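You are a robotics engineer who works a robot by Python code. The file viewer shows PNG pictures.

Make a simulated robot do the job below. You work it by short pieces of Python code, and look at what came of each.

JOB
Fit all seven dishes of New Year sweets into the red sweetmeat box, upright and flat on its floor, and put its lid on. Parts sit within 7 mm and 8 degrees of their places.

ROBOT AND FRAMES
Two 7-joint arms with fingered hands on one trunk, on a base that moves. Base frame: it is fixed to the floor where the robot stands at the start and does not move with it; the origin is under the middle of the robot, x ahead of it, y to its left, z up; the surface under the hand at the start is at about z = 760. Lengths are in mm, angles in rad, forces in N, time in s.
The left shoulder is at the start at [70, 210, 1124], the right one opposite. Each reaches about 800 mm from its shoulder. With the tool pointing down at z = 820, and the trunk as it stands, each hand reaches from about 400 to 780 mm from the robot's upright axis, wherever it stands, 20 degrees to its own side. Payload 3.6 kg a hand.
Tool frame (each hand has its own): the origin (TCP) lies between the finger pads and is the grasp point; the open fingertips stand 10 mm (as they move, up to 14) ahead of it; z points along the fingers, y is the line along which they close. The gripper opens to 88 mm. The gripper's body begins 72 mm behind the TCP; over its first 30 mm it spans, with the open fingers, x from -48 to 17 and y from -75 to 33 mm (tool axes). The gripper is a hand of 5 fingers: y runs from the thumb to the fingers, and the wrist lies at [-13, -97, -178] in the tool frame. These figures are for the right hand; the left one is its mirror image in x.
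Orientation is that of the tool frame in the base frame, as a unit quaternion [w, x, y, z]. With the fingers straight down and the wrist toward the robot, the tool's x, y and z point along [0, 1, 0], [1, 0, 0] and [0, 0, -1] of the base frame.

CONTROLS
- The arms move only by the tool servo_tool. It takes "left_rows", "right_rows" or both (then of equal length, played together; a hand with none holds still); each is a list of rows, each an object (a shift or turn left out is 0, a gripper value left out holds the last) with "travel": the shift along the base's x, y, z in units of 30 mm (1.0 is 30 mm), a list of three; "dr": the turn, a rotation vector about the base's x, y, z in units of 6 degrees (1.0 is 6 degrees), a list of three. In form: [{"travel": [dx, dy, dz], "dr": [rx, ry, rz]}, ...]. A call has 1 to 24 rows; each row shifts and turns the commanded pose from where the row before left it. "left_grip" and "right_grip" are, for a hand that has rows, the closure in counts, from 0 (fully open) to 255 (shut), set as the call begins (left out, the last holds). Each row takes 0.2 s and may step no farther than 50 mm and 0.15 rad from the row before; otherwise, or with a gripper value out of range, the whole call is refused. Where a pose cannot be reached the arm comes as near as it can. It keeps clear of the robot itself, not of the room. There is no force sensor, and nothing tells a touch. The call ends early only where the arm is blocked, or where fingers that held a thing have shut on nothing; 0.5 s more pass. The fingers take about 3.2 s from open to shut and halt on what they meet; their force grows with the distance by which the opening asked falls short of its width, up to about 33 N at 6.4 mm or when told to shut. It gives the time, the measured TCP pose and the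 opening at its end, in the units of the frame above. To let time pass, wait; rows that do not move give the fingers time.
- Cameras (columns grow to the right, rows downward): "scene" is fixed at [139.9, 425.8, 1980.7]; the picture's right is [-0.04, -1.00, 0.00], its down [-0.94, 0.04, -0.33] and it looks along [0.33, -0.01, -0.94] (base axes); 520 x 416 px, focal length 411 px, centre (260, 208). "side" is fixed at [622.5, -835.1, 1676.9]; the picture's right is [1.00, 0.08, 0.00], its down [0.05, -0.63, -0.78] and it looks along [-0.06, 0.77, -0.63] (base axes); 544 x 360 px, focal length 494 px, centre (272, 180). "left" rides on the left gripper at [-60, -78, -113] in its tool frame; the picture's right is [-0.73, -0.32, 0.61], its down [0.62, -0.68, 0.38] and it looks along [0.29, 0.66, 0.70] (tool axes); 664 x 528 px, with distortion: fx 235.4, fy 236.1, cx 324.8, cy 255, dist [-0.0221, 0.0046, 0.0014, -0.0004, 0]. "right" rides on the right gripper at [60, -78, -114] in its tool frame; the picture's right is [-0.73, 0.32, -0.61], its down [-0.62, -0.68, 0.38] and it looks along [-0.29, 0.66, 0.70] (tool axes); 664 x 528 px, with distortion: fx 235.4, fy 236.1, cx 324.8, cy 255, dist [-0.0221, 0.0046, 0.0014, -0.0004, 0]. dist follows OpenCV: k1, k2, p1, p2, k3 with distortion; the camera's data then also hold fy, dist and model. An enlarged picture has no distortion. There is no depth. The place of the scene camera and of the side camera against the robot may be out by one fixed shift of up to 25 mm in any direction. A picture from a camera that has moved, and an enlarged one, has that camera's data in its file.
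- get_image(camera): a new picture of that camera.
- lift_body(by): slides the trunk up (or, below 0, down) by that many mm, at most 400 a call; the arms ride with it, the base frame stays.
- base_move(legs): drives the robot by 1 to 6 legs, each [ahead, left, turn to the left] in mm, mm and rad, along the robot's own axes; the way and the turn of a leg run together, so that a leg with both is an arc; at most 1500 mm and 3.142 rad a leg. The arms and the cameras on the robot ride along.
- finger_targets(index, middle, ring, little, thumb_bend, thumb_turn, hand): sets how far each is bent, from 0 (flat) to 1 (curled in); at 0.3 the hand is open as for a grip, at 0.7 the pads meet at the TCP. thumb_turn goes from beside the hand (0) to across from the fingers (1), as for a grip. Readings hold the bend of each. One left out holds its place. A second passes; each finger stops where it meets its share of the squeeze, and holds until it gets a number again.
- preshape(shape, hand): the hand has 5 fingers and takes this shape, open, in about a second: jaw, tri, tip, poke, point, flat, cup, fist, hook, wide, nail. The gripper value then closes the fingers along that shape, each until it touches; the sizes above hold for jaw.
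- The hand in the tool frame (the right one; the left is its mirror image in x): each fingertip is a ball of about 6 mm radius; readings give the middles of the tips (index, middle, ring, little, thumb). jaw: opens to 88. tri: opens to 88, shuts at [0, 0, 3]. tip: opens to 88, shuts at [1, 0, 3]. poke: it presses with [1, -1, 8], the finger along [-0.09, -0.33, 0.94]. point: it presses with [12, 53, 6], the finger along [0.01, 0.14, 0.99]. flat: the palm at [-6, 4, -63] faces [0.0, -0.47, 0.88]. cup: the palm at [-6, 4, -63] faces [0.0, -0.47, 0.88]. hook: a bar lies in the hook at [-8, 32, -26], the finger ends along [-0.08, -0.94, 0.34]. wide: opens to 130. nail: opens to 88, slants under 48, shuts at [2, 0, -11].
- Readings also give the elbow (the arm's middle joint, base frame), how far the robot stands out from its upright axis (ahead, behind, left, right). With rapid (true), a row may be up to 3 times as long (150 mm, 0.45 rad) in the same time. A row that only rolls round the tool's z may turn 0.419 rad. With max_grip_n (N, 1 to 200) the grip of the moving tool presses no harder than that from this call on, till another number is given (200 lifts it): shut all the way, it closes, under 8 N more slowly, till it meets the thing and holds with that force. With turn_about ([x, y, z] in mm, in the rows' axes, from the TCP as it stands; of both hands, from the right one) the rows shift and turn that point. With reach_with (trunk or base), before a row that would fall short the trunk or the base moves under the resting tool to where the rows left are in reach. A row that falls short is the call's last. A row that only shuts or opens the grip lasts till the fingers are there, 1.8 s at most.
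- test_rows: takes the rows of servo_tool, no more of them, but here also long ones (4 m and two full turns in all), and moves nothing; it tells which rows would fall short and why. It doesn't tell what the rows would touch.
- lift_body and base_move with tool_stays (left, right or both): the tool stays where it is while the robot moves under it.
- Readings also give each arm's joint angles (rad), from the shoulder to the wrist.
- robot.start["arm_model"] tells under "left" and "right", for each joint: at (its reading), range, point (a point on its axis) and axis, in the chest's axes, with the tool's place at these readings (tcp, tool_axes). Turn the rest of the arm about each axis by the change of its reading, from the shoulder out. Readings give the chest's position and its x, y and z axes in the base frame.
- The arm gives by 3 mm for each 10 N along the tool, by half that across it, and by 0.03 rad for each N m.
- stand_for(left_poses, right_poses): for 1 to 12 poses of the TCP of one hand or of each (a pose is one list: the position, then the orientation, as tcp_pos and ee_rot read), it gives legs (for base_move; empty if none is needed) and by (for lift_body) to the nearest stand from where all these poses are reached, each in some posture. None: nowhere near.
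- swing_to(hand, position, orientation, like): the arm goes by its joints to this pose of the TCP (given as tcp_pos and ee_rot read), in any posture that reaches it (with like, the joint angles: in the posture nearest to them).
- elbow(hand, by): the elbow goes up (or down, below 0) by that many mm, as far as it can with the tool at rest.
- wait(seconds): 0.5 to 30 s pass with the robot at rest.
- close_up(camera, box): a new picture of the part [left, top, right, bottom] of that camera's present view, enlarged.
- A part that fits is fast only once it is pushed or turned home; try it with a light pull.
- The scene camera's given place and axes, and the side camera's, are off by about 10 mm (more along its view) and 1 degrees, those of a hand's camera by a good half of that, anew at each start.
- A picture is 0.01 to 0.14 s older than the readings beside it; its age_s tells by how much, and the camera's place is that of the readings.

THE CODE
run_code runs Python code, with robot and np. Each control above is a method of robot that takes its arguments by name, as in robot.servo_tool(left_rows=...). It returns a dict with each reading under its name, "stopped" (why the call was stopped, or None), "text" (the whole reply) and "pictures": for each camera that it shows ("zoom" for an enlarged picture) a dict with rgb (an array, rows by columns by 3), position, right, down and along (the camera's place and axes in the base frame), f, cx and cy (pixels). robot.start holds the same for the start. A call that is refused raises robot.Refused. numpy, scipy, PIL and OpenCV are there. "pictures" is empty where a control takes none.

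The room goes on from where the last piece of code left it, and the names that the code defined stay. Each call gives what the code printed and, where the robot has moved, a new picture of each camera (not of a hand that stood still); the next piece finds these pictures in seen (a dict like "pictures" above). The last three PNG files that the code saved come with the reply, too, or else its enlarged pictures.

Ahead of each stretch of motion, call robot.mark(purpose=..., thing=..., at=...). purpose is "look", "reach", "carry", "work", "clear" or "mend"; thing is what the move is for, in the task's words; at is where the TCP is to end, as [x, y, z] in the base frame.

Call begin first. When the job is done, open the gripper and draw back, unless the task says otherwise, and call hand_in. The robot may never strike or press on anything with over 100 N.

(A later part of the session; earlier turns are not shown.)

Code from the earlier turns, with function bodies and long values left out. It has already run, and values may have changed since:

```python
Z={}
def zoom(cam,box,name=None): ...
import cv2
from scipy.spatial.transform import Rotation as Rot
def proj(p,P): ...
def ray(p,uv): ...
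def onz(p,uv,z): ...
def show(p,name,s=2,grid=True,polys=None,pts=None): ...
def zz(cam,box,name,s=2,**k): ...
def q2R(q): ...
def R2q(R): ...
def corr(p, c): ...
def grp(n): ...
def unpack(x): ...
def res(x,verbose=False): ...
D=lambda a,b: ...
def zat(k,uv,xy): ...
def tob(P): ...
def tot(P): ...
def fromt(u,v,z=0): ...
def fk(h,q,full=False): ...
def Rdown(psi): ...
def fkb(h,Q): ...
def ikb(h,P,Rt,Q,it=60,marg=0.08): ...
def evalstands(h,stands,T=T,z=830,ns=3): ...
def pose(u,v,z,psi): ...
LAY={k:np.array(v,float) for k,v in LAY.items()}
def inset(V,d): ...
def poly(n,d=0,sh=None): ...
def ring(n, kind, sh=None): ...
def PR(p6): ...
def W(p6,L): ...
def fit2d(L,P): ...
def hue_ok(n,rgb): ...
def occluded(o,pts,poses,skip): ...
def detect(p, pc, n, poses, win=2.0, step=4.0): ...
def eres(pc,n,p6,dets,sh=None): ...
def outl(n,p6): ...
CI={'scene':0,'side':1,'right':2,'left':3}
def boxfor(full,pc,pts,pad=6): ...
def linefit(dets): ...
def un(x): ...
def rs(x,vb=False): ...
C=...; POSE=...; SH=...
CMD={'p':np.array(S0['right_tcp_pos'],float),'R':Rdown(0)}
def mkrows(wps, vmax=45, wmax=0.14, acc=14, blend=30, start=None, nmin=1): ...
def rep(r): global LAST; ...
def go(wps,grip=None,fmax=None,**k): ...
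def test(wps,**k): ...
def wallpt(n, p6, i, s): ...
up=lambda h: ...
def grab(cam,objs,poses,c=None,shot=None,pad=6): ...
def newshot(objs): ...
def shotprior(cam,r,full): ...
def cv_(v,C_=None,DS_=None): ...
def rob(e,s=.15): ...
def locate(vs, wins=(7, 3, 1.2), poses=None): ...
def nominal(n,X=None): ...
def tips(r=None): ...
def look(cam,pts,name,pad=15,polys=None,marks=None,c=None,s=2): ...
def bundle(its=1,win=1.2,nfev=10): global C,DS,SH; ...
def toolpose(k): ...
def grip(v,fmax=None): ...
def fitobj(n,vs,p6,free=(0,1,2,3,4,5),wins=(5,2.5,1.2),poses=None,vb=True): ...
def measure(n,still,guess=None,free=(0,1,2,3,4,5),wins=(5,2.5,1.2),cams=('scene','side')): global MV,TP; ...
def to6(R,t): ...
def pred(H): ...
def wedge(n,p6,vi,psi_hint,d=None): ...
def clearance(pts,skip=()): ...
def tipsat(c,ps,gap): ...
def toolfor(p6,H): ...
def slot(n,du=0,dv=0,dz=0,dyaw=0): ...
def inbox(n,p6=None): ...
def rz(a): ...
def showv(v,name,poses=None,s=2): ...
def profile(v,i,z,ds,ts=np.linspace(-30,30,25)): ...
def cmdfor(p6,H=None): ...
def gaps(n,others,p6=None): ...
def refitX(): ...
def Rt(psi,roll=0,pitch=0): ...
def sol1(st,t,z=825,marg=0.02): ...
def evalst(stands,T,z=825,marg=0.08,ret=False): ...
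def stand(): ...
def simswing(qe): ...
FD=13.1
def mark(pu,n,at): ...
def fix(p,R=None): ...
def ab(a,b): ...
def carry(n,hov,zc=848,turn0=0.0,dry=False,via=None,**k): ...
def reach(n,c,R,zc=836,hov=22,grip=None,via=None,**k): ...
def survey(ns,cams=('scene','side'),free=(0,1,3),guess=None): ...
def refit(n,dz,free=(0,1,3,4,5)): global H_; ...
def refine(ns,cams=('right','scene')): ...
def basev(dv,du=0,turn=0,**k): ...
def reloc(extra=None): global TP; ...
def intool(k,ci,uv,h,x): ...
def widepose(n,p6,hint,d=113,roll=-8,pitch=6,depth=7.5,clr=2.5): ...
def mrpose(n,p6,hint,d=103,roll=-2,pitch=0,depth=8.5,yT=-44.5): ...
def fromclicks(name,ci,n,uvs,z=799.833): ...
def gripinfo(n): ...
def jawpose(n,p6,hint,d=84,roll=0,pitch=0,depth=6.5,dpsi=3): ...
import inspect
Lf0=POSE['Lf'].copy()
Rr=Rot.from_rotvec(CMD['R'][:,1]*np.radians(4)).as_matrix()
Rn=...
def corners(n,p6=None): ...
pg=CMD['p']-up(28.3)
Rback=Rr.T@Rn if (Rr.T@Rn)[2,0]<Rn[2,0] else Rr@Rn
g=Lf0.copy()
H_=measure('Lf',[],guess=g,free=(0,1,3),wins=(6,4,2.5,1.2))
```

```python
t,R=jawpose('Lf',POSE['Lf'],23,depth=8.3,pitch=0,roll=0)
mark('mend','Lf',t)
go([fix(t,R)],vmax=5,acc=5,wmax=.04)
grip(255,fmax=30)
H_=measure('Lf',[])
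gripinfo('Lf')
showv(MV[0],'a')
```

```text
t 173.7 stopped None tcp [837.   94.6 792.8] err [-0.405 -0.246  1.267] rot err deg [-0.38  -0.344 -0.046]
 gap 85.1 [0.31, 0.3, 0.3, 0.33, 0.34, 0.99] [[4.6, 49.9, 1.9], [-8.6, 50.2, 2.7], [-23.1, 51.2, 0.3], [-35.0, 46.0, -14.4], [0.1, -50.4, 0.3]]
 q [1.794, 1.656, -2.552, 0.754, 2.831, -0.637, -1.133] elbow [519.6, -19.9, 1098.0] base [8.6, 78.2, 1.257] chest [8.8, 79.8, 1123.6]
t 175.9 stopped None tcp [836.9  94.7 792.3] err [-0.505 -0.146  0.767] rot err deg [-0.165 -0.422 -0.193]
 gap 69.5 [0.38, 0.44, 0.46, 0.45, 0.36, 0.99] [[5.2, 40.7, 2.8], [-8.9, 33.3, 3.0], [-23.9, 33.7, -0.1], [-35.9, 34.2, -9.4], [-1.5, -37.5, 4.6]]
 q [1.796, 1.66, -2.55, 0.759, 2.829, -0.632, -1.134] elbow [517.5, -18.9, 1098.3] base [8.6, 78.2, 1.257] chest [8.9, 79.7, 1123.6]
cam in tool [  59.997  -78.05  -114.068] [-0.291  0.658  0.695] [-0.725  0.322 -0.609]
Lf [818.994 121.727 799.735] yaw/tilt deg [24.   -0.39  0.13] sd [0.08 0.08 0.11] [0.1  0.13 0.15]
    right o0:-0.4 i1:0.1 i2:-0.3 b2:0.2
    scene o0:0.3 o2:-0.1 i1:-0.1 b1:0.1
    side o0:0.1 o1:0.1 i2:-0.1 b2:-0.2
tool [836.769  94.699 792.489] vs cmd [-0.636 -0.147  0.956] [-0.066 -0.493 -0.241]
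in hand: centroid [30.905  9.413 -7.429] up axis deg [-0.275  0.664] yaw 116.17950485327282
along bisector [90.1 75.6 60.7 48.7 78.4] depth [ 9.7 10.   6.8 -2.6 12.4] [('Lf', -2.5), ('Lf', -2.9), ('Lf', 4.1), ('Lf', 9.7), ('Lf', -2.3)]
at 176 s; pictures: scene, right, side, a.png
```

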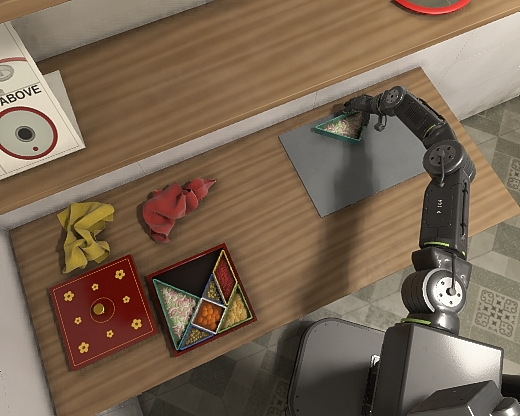

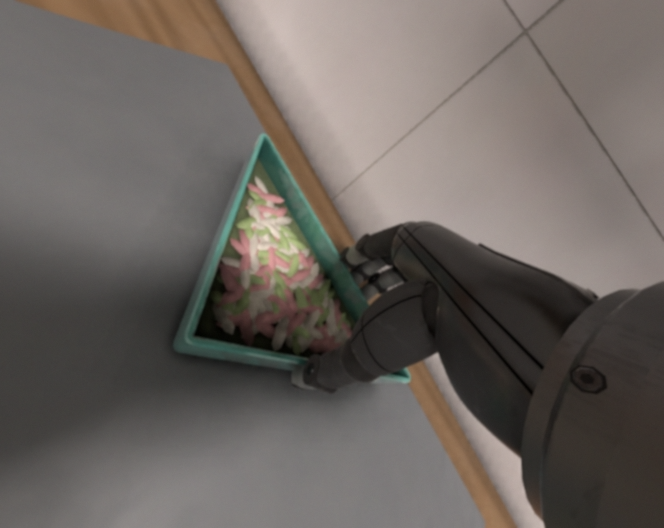

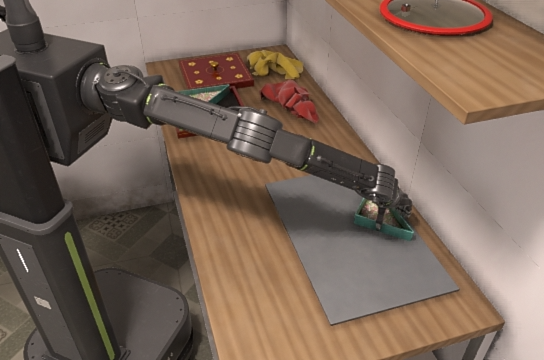

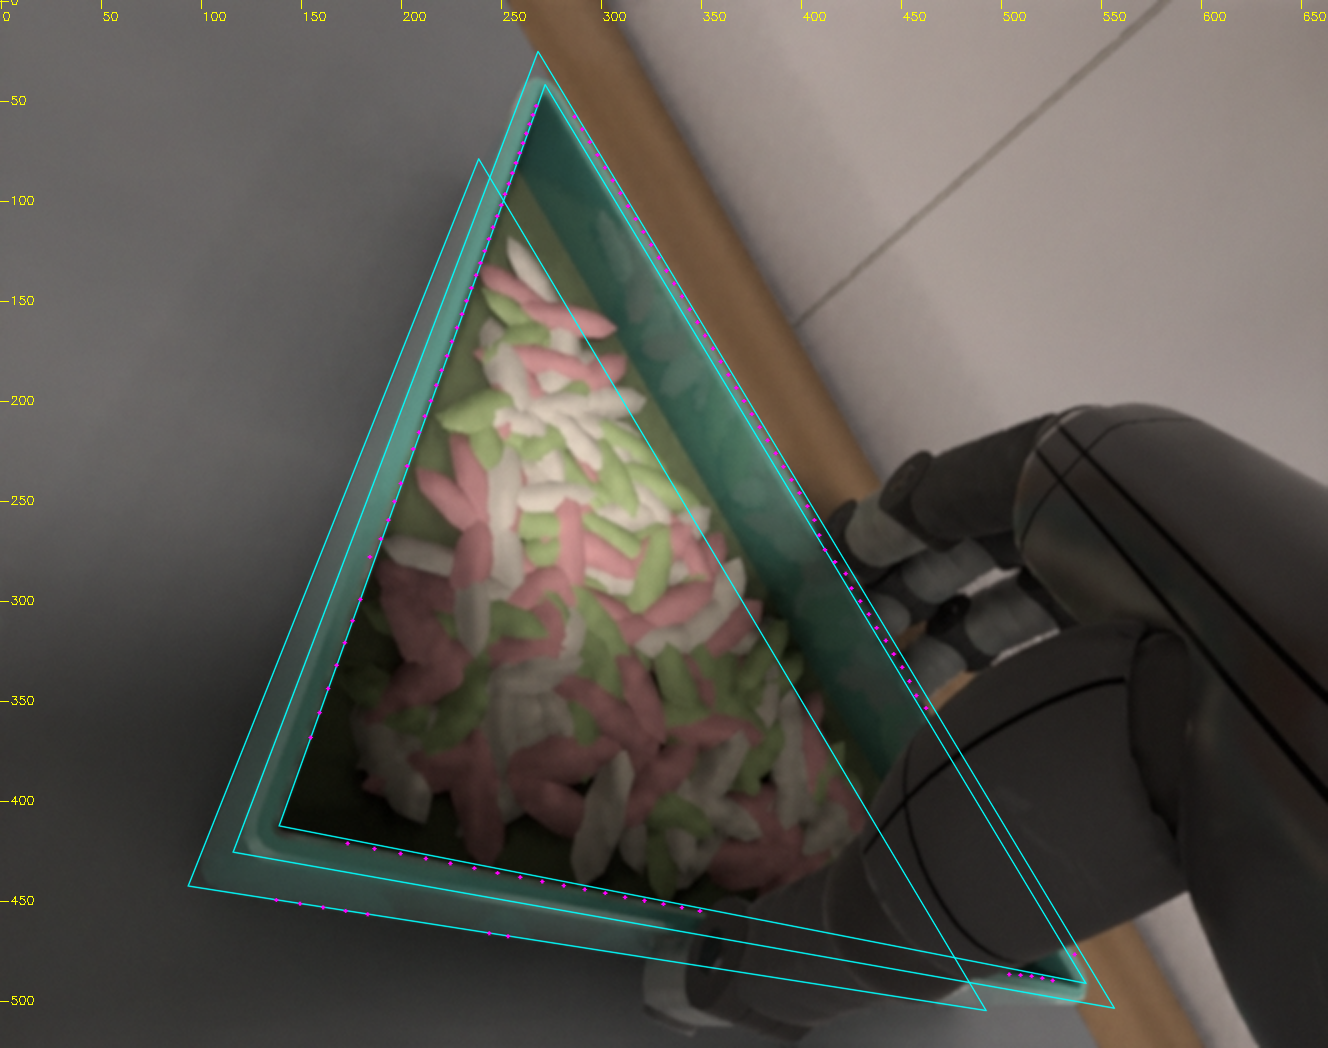

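```python
mark('carry','Lf',toolfor(slot('Lf',-2,0,8),H_)[0])
Hg=H_
def rolled(R,deg):
    a=Rot.from_rotvec(R[:,1]*np.radians(deg)).as_matrix()@R;b=Rot.from_rotvec(-R[:,1]*np.radians(deg)).as_matrix()@R
    return a if (a[2,0]>b[2,0])==(deg>0) else b
pg2,Rg2=CMD['p'].copy(),CMD['R'].copy()
go([(CMD['p']+up(26),rolled(CMD['R'],4))],vmax=7,acc=3.5,wmax=.03)
g=pred(H_)
H_=measure('Lf',[],guess=g,wins=(8,5,2.5,1.2))
H_=measure('Lf',[],wins=(3,2,1.2))
gripinfo('Lf');print(corners('Lf')[:,2]-768.8)
showv(MV[0],'a')
```

```text
t 177.4 stopped None tcp [838.6  95.4 817.2] err [ 1.195  0.554 -0.333] rot err deg [-0.171 -0.154 -0.084]
 gap 69.1 [0.39, 0.45, 0.46, 0.45, 0.36, 0.99] [[5.4, 40.0, 4.2], [-9.2, 32.7, 2.1], [-23.9, 33.7, -0.1], [-35.9, 34.2, -9.4], [-1.0, -37.6, 4.2]]
 q [1.799, 1.644, -2.51, 0.66, 2.824, -0.785, -1.098] elbow [523.6, -11.3, 1102.8] base [8.6, 78.2, 1.257] chest [9.0, 78.7, 1124.5]
cam in tool [  58.876  -79.55  -114.048] [-0.291  0.655  0.697] [-0.727  0.322 -0.607]
Lf [818.461 122.676 819.512] yaw/tilt deg [24.92 -5.05 -4.51] sd [0.09 0.08 0.11] [0.09 0.13 0.14]
    right o0:-0.4 o1:0.6 i2:-0.4 b2:0.6
    scene o0:0.4 o2:-0.2 i1:0.1 b1:0.1
    side o0:0.1 o1:-0.0 i2:-0.1 b2:-0.0
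tool [838.141  94.107 817.051] vs cmd [ 0.737 -0.739 -0.482] [-0.16  -0.057 -0.252]
in hand: centroid [33.503  9.331 -0.223] up axis deg [10.487  0.913] yaw 114.9681364801113
cam in tool [  58.876  -79.55  -114.048] [-0.291  0.655  0.697] [-0.727  0.322 -0.607]
Lf [818.484 122.722 819.39 ] yaw/tilt deg [24.81 -5.11 -4.41] sd [0.09 0.08 0.11] [0.1  0.13 0.15]
    right o0:-0.3 o1:0.6 i2:-0.5 b2:0.7
    scene o0:0.3 o2:-0.1 i1:0.0 b1:-0.1
    side o0:0.2 o1:-0.1 i2:-0.1 b2:-0.2
tool [838.141  94.107 817.051] vs cmd [ 0.737 -0.739 -0.482] [-0.16  -0.057 -0.252]
in hand: centroid [33.506  9.381 -0.1  ] up axis deg [10.456  1.023] yaw 115.08630859810133
along bisector [88.5 73.4 58.6 45.2 78.4] depth [ 8.8  9.5 10.   3.1 11.4] [('Lf', -2.4), ('Lf', -2.6), ('Lf', 4.6), ('Lf', 10.5), ('Lf', -1.3)]
[32.721  9.055 17.495]
at 177 s; pictures: scene, right, side, a.png
```

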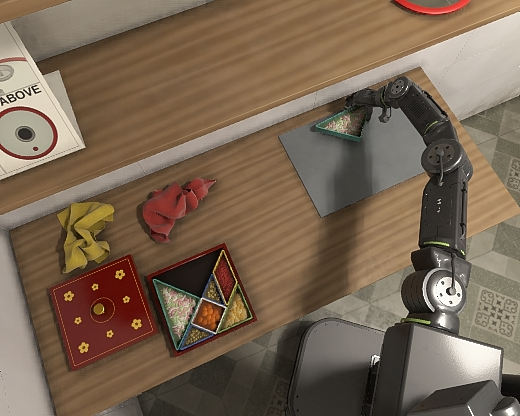

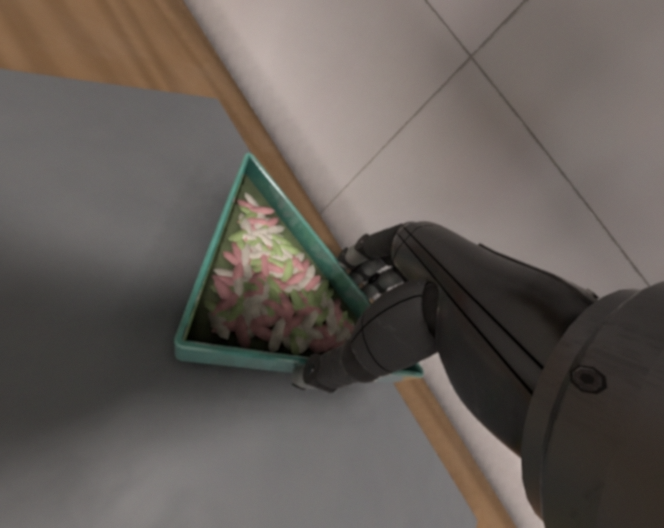

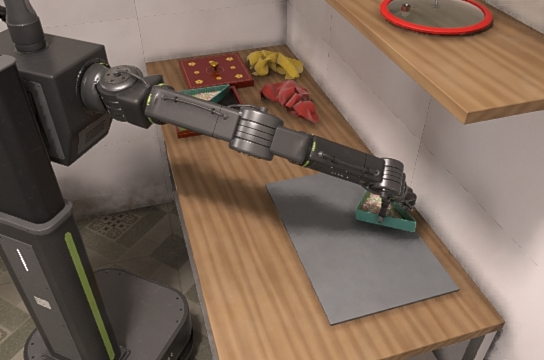

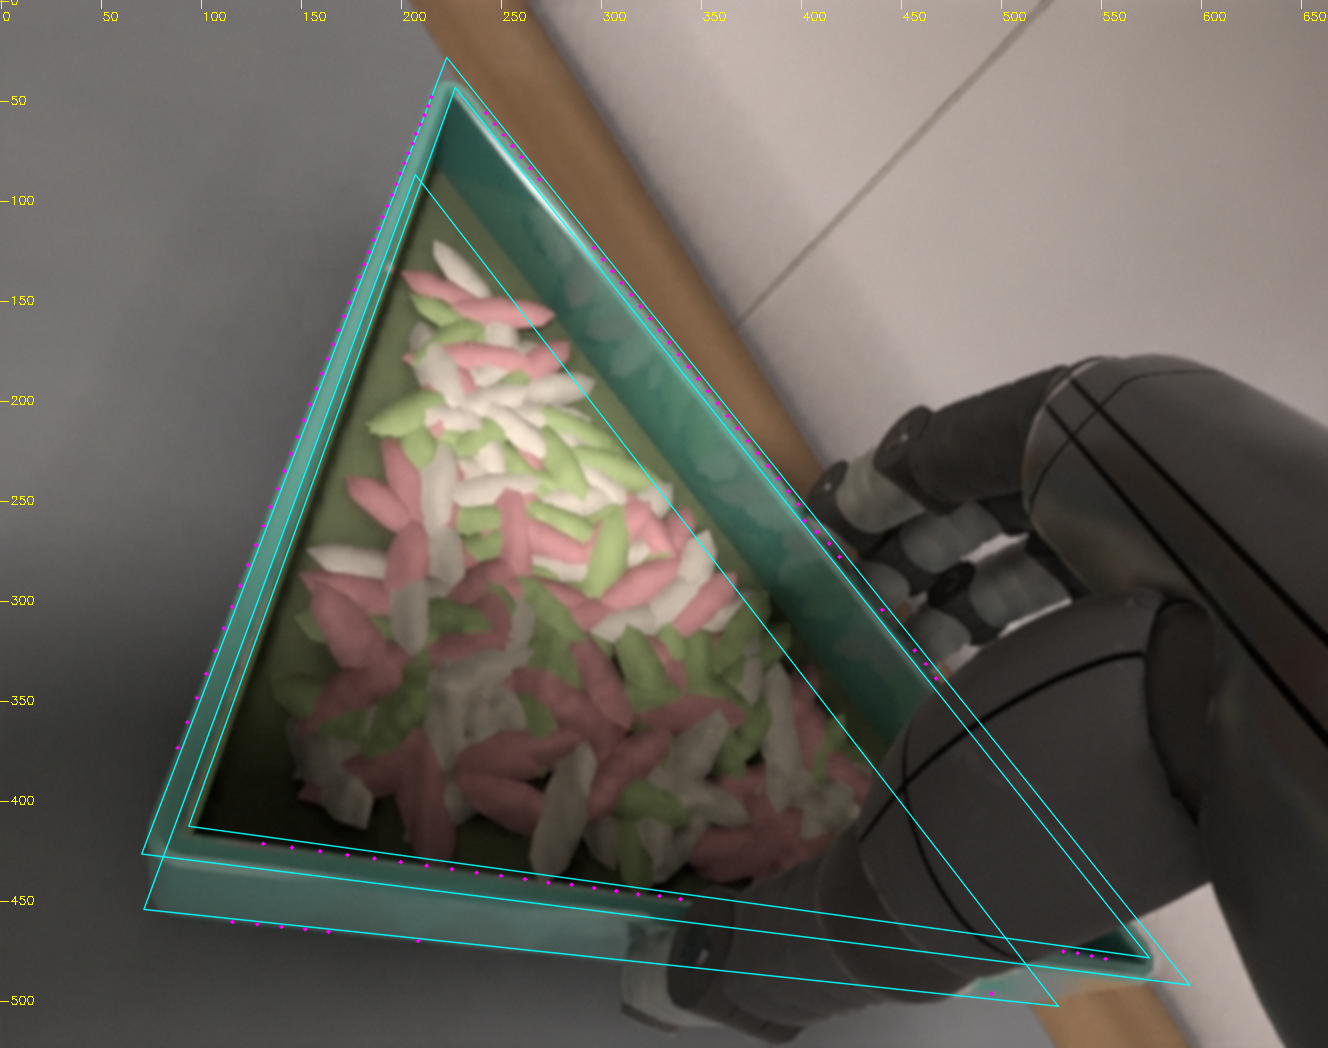

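```python
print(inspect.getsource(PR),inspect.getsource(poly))
def tilted(du,dv,dz,th,ph=0,dyaw=0):
    # Lf hinged about its long bottom edge, apex up by th; ph>0 lifts the right-hand (gripped) corner
    p=slot('Lf',du,dv,dz,dyaw);V=poly('Lf');RX=PR(p)
    hinge=W(p,[[V[:,0].max(),V[:,1].max()-5,-SH['H']]])[0]
    Rq=Rot.from_rotvec(RX[:,1]*np.radians(th)-RX[:,0]*np.radians(ph))
    q=p.copy();q[:3]=hinge+Rq.apply(p[:3]-hinge);q[4:6]=Rq.as_rotvec()[:2];return q
def shell(n):
    V=poly(n,3.3);out=[]
    for i in range(len(V)):
        a,b=V[i],V[(i+1)%len(V)];d=(b-a)/np.linalg.norm(b-a);nn=np.array([d[1],-d[0]]);nn*=np.sign(nn@(a+b))
        out+=[a+(b-a)*s+3.3*nn for s in np.linspace(0,1,20)]+[a+3.3*np.array([np.cos(x),np.sin(x)]) for x in np.linspace(0,6.28,16)]
    return np.array([[*q,-h] for q in out for h in np.linspace(0,SH['H'],16)])
SHL=shell('Lf')
def gaps3(p6,H=None):
    A=W(p6,SHL);X=POSE['X'];L=(A-X[:3])@PR(X);o={'floor':L[:,2].min()+FD}
    m=L[:,2]<0
    if m.any():
        ex=np.clip(L[m,2]+2,0,2)
        o['far']=(110.3+ex-L[m,0]).min();o['left']=(110.3+ex-L[m,1]).min();o['right']=(110.3+ex+L[m,1]).min()
    m=L[:,2]<17.9
    for n in ['Ll','S','Bi','P']:
        B=W(POSE[n],np.c_[poly(n,3.3),np.zeros(len(LAY[n]))])[:,:2].astype(np.float32)
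        if m.any(): o[n]=min(-cv2.pointPolygonTest(B,(float(q[0]),float(q[1])),True)-3.3 for q in A[m])
    tp,tR=toolfor(p6,H or H_);T=(tp+np.array(LAST['right_fingertips'])@tR.T-X[:3])@PR(X)
    o['fing']=T[:3,2].min()-6;o['thumb']=T[4,2]-6-17.9
    return {k:round(float(v),1) for k,v in o.items()},np.round(T[4],1)
for a in [(-3,0.5,0,15),(-3,0.5,1,14),(-2.5,0.5,0,12,1.5),(-2,0.5,0,10,2.5),(-2,0,15,10),(0,0,30,8),(0,0,45,6)]:
    p6=tilted(*a);print(a,inbox('Lf',p6),gaps3(p6),np.round(corners('Lf',p6)[:,2]-772.6,1))
p,R=toolfor(tilted(-3,0.5,0,15),H_);p2,R2=toolfor(tilted(0,0,42,8),H_)
print(p,p2)
print(robot.test_rows(right_rows=mkrows([(CMD['p']+up(20),None),(fromt(610,120,856),None),(p2,R2),(p,R)],vmax=70,wmax=.22,acc=25)[0])['text'])
```

```text
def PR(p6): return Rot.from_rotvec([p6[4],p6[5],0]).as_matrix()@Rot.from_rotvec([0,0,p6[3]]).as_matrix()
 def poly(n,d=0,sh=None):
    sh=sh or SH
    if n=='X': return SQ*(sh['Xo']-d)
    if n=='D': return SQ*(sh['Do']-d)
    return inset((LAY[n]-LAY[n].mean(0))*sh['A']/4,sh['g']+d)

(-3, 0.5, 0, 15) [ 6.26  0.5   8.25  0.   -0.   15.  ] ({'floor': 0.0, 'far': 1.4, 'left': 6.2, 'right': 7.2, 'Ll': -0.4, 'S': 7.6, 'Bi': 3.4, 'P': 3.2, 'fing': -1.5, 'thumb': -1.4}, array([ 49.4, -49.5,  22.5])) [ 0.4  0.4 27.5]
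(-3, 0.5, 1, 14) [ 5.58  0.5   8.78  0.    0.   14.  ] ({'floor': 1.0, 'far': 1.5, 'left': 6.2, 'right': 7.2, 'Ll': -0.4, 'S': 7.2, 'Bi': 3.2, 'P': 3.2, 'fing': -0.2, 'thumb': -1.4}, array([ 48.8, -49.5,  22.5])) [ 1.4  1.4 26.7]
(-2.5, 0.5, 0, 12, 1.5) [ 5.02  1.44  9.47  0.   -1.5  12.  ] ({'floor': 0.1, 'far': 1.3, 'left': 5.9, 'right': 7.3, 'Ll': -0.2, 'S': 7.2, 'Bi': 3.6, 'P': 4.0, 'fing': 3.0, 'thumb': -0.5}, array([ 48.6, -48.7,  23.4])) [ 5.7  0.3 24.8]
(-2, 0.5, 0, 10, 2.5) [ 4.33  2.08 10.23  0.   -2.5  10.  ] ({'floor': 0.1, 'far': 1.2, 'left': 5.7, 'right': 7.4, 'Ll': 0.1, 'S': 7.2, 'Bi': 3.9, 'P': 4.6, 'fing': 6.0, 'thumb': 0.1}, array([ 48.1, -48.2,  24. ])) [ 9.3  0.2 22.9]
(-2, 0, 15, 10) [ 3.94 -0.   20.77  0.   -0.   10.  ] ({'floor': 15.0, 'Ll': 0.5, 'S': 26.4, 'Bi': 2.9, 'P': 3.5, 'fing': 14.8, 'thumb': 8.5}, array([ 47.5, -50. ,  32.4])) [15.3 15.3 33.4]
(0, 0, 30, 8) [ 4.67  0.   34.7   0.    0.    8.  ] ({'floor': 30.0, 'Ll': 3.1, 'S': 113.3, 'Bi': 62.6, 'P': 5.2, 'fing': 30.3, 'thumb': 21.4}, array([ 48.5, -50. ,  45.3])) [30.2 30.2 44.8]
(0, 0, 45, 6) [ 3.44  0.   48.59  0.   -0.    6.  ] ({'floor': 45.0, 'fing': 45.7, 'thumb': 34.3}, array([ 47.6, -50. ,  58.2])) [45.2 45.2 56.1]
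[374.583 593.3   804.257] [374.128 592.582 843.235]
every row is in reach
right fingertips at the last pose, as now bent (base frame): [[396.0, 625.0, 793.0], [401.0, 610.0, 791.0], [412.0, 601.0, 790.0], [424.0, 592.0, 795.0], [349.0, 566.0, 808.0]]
at 177 s; pictures: scene, side
```

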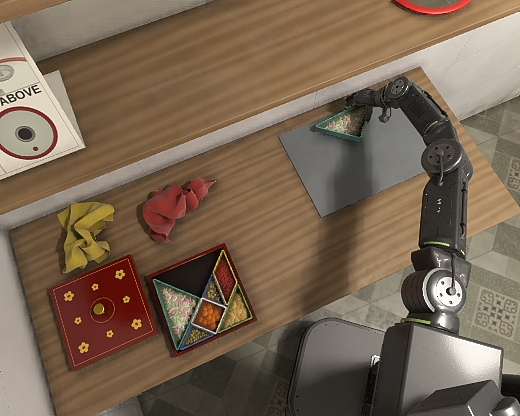

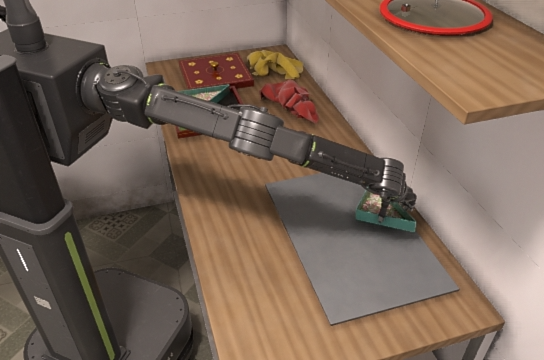

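```python
hov=tilted(0,-2,46,9,0)
ph,Rh=toolfor(hov,H_);ph=ph-[0.8,2.5,0]
mid=lambda s:Rot.from_rotvec(s*Rot.from_matrix(Rh@CMD['R'].T).as_rotvec()).as_matrix()@CMD['R']
u0,v0,z0=tot(CMD['p'])
wps=[(fromt(u0-22,v0+30,836),mid(.25)),(fromt(610,130,850),mid(.85)),(ph,Rh)]
rows=mkrows(wps,blend=60,vmax=44,acc=8)[0];print(len(rows))
txt=robot.test_rows(right_rows=rows[:24])['text'];print(txt)
if txt.startswith('every') and len(rows)<=24:
    go(wps,blend=60,vmax=44,acc=8)
    H_=measure('Lf',['X','D','M','S','Ll'],guess=pred(H_),wins=(8,5,2.5,1.2))
    H_=measure('Lf',['X','D','M','S','Ll'],wins=(3,2,1.2))
    gripinfo('Lf');print(inbox('Lf'),inbox('Lf',hov),corners('Lf')[:,2]-772.6)
    showv(MV[0],'a')
```

```text
21
every row is in reach
right fingertips at the last pose, as now bent (base frame): [[397.0, 620.0, 840.0], [402.0, 606.0, 838.0], [413.0, 596.0, 838.0], [425.0, 587.0, 844.0], [349.0, 560.0, 848.0]]
t 182.2 stopped None tcp [378.3 588.4 851.5] err [ 3.769 -0.007  3.806] rot err deg [ 0.269 -0.585 -1.223]
 gap 67.1 [0.4, 0.46, 0.47, 0.47, 0.37, 0.99] [[2.2, 38.8, 4.3], [-10.5, 32.5, 3.2], [-22.5, 32.3, 0.3], [-34.8, 31.8, -10.1], [-1.1, -35.3, 3.7]]
 q [1.342, 0.813, -1.548, 1.674, 0.881, -1.145, 1.569] elbow [490.3, 234.5, 1072.9] base [8.6, 78.2, 1.257] chest [9.0, 78.9, 1124.6]
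cam in tool [  59.602  -77.734 -113.673] [-0.293  0.657  0.695] [-0.725  0.321 -0.609]
('right', 56) [-0.166  1.857  1.733  0.003  0.003 -0.003] 1 1.0
Lf [364.334 620.875 845.806] yaw/tilt deg [ 14.29 -15.91   1.65] sd [0.21 0.18 0.29] [0.13 0.17 0.49]
    right o0:-0.1 o1:-0.1 i2:-1.5 b2:0.1
    scene o0:1.1 o1:1.2 i2:0.2 b2:-1.2
    side 
tool [379.466 587.275 849.372] vs cmd [ 4.935 -1.132  1.678] [ 0.306 -0.99  -1.2  ]
in hand: centroid [32.775 13.845 10.236] up axis deg [22.943  6.367] yaw 121.35732082029214
cam in tool [  59.602  -77.734 -113.673] [-0.293  0.657  0.695] [-0.725  0.321 -0.609]
('right', 57) [-6.686 -5.602  7.05   0.002  0.003 -0.008] 3 9.4
Lf [363.017 624.318 841.271] yaw/tilt deg [ 13.78 -16.55  -4.82] sd [0.18 0.24 0.62] [0.14 0.21 0.63]
    right o0:-0.0
    scene o0:0.4 o1:0.1 i2:0.0 b2:0.1
    side 
tool [377.493 597.521 845.867] vs cmd [ 2.962  9.114 -1.827] [ 0.114 -1.038 -1.032]
in hand: centroid [27.368  9.644 10.334] up axis deg [27.431  2.351] yaw 120.25525149915185
along bisector [94.4 81.9 70.1 54.5 78.2] depth [ 5.6 10.9 14.1 10.9  9.7] [('Lf', -3.7), ('Lf', -2.4), ('Lf', 4.0), ('Lf', 12.0), ('Lf', -5.6)]
[ 10.74  -0.13  37.63  -7.77 -17.17   1.6 ] [ 5.3  -2.   51.24  0.    0.    9.  ] [70.465  8.469 38.142]
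at 182 s; pictures: scene, right, side, a.png
```

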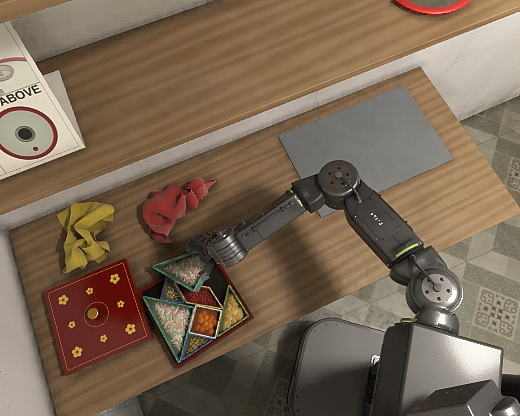

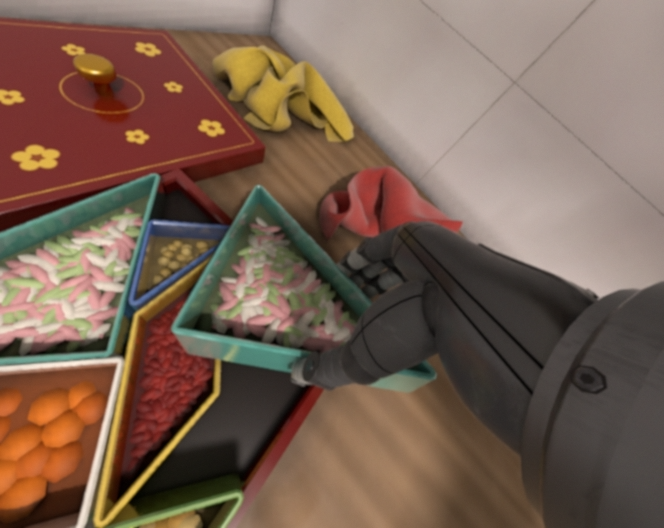

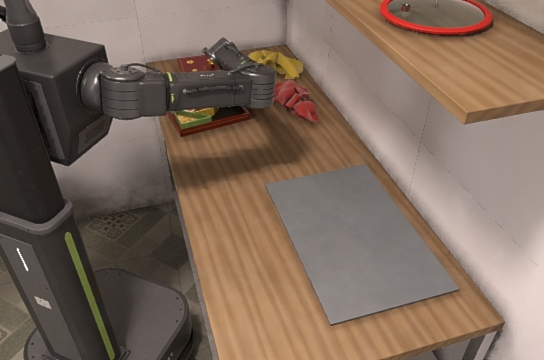

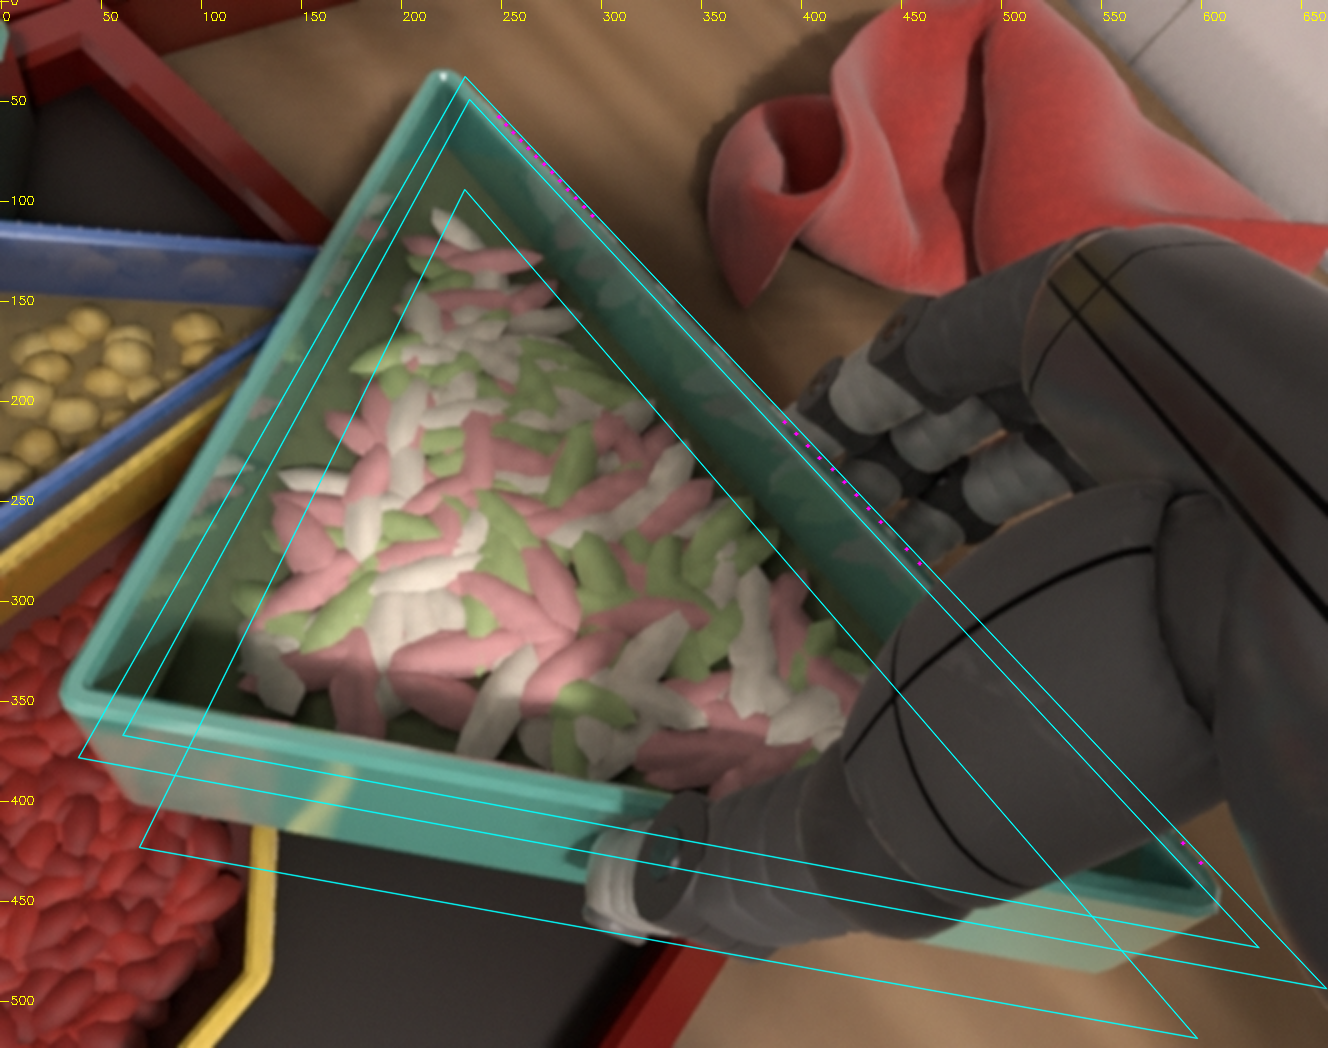

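```python
Xold=POSE['X'].copy();Dold=POSE['D'].copy();POSE_old={k:v.copy() for k,v in POSE.items()}
look('scene',W(POSE['X'],[[-150,-150,0],[150,170,20],[-150,170,0],[150,-150,20]]),'a',pad=5)
look('scene',W(POSE['D'],[[-150,-170,0],[150,170,20],[-150,170,0],[150,-170,20]]),'b',pad=5,polys=outl('D',POSE['D']))
look('side',W(POSE['X'],[[-150,-150,0],[150,170,80],[-150,170,0],[150,-150,80]]),'c',pad=5)
```

```text
at 182 s; pictures: a.png, b.png, c.png
```

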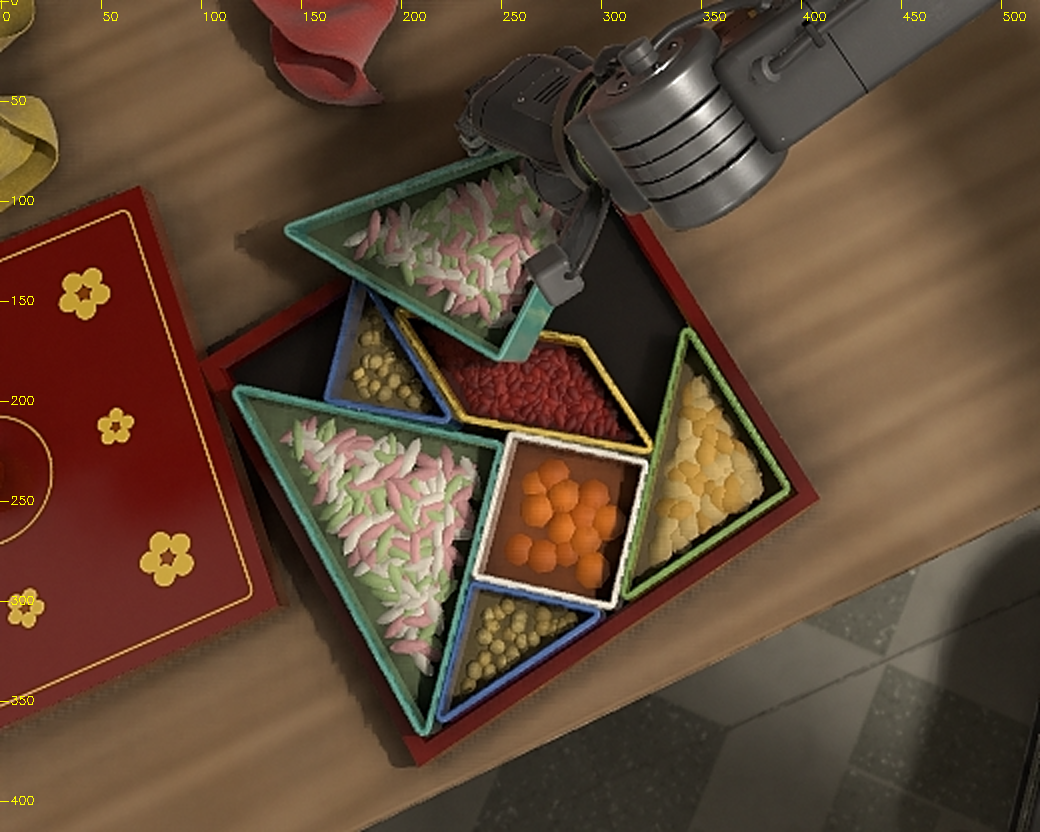

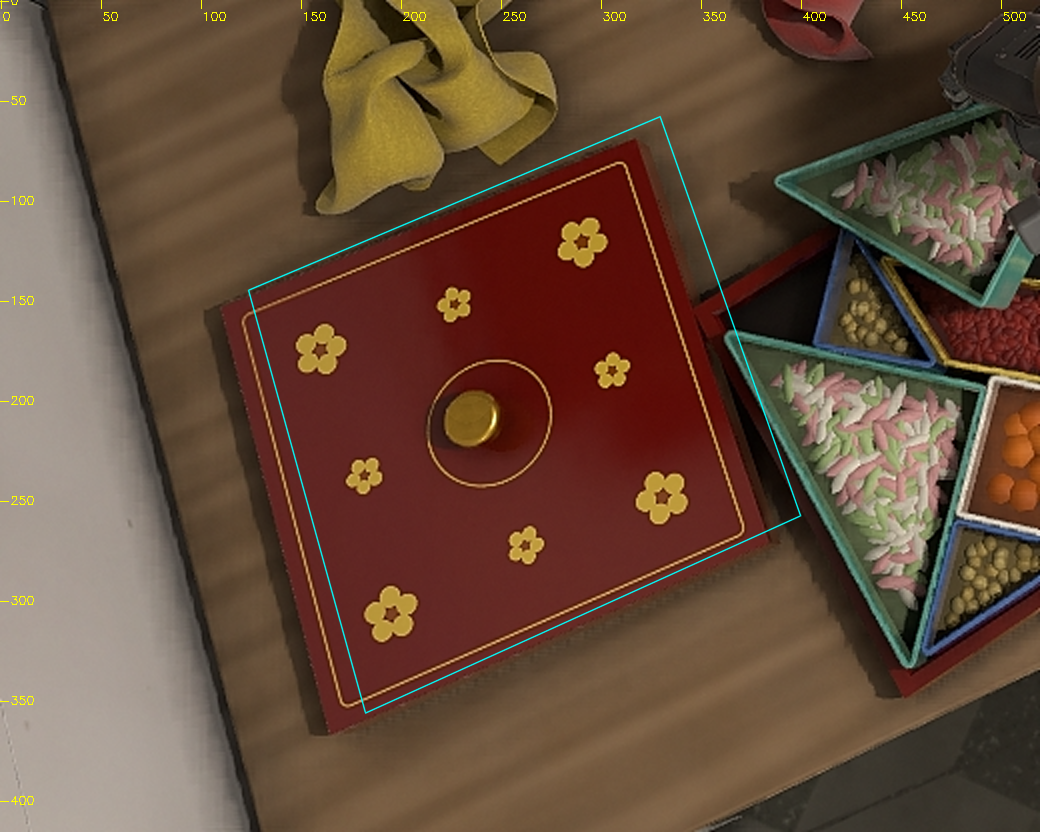

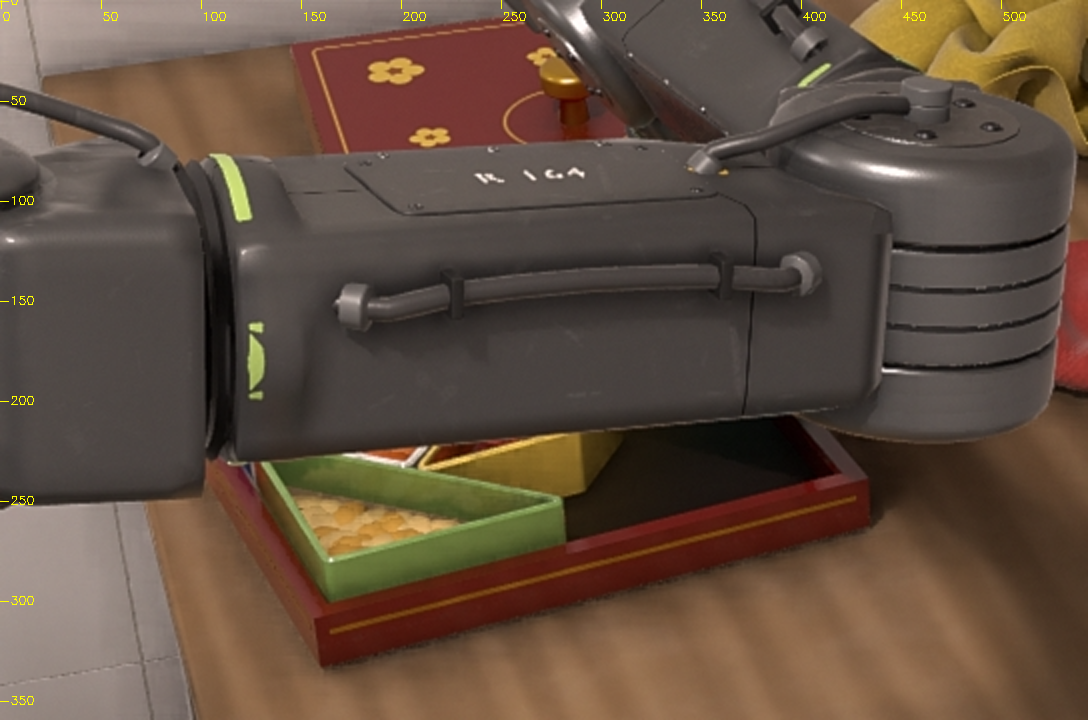

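```python
ci=CI['scene'];pa=corr(Z['a'],C[ci])
def cl(uvs,z): return onz(pa,np.array(uvs)/2,z)
Q=cl([(204,360),(404,740),(812,485)],785.7);print(Q,np.linalg.norm(np.diff(Q,axis=0),axis=1))
c=(Q[0]+Q[2])/2;d=Q[0]-Q[1];POSE['X']=np.r_[c[:2],Xold[2],np.arctan2(d[1],d[0]),0,0]
Q=onz(corr(Z['b'],C[ci]),np.array([(222,308),(636,139),(769,536),(327,733)])/2,785.2);POSE['D'][:2]=Q.mean(0)[:2];POSE['D'][3]=Dold[3]
def carryover(n): 
    L=PR(Xold).T@(POSE_old[n][:3]-Xold[:3]);return np.r_[W(POSE['X'],[L])[0],POSE_old[n][3]-Xold[3]+POSE['X'][3],0,0]
for n in ['M','S','Bo','Ll']: POSE[n]=carryover(n)
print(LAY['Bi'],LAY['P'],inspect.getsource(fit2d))
POSE['Bi']=fromclicks('a',ci,'Bi',[(357,278),(326,399),(452,420)],z=803.64)
POSE['P']=fromclicks('a',ci,'P',[(398,309),(462,418),(652,450),(583,339)],z=803.64)
POSE['Lf']=np.array([364,622,845,np.radians(14),np.radians(-16),0])
for n in 'XD':
    vs=sum([grab(c,[n],POSE,shot=-1)[0] for c in ('scene','side')],[]);POSE[n]=fitobj(n,vs,POSE[n],(0,1,3),wins=(6,3,1.2))
for n in ['M','S','Bo','Ll']: POSE[n]=carryover(n)
survey(['X','D','M','S','Bi','P','Bo','Ll'],cams=('scene',))
print('box moved',POSE['X'][:2]-Xold[:2],np.degrees(POSE['X'][3]-Xold[3]),'lid',POSE['D'][:2]-Dold[:2],np.degrees(POSE['D'][3]-Dold[3]))
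look('scene',W(POSE['X'],[[-130,-130,0],[150,130,20],[-130,130,0],[150,-130,20]]),'b',pad=5,polys=sum([outl(n,POSE[n])[:2] for n in ['X','D','M','S','Bi','P','Bo','Ll','Lf']],[]))
```

```text
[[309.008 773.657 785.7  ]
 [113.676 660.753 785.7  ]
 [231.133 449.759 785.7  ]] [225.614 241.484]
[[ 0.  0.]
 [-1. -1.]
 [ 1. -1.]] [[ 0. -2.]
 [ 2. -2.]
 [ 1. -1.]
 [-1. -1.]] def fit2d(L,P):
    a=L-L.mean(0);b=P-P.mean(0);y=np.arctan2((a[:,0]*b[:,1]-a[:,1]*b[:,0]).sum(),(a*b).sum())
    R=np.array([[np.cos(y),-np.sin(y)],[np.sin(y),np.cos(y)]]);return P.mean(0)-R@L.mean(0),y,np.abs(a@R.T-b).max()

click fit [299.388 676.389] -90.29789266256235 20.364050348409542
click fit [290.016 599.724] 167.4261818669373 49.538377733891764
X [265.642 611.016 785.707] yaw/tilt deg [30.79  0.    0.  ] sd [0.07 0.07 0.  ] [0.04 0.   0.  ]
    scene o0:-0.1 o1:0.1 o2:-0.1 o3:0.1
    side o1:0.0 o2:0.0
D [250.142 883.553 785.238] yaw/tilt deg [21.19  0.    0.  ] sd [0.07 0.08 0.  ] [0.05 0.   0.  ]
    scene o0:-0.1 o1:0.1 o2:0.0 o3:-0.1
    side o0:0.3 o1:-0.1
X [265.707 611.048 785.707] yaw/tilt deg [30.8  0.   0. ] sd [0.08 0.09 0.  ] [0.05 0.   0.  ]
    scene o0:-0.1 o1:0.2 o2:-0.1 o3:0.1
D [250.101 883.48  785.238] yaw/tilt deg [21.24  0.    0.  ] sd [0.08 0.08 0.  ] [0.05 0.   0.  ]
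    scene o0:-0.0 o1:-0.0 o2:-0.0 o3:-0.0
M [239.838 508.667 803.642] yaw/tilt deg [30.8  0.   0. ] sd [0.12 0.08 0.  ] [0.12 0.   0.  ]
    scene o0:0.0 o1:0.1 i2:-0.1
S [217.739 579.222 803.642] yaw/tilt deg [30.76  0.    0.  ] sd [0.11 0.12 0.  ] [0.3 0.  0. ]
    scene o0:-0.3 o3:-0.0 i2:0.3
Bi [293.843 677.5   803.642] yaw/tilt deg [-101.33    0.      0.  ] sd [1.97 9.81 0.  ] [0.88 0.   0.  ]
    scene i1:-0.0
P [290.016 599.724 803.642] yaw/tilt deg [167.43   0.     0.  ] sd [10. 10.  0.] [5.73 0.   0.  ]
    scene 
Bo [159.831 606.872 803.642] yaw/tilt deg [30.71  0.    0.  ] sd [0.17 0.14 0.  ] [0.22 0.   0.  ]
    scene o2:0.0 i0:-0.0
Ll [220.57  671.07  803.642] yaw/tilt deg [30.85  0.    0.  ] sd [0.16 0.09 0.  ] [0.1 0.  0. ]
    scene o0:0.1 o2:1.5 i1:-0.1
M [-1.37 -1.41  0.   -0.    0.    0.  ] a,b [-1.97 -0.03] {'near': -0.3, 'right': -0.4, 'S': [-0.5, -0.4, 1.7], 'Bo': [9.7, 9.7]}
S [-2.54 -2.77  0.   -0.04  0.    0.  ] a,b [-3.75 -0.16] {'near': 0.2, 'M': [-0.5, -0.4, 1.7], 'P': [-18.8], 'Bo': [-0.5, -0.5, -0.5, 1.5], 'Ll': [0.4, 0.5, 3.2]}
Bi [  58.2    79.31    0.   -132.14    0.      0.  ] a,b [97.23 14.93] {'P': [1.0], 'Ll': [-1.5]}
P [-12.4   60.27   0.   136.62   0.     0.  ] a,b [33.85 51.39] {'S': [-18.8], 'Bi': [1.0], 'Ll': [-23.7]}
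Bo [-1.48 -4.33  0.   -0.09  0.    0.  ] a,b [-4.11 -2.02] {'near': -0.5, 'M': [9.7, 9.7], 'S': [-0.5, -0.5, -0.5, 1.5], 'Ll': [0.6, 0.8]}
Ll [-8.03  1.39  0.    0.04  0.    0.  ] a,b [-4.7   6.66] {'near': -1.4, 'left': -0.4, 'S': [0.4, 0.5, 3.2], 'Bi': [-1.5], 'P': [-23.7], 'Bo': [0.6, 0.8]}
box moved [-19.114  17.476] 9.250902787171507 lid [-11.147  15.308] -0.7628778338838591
at 182 s; pictures: b.png
```

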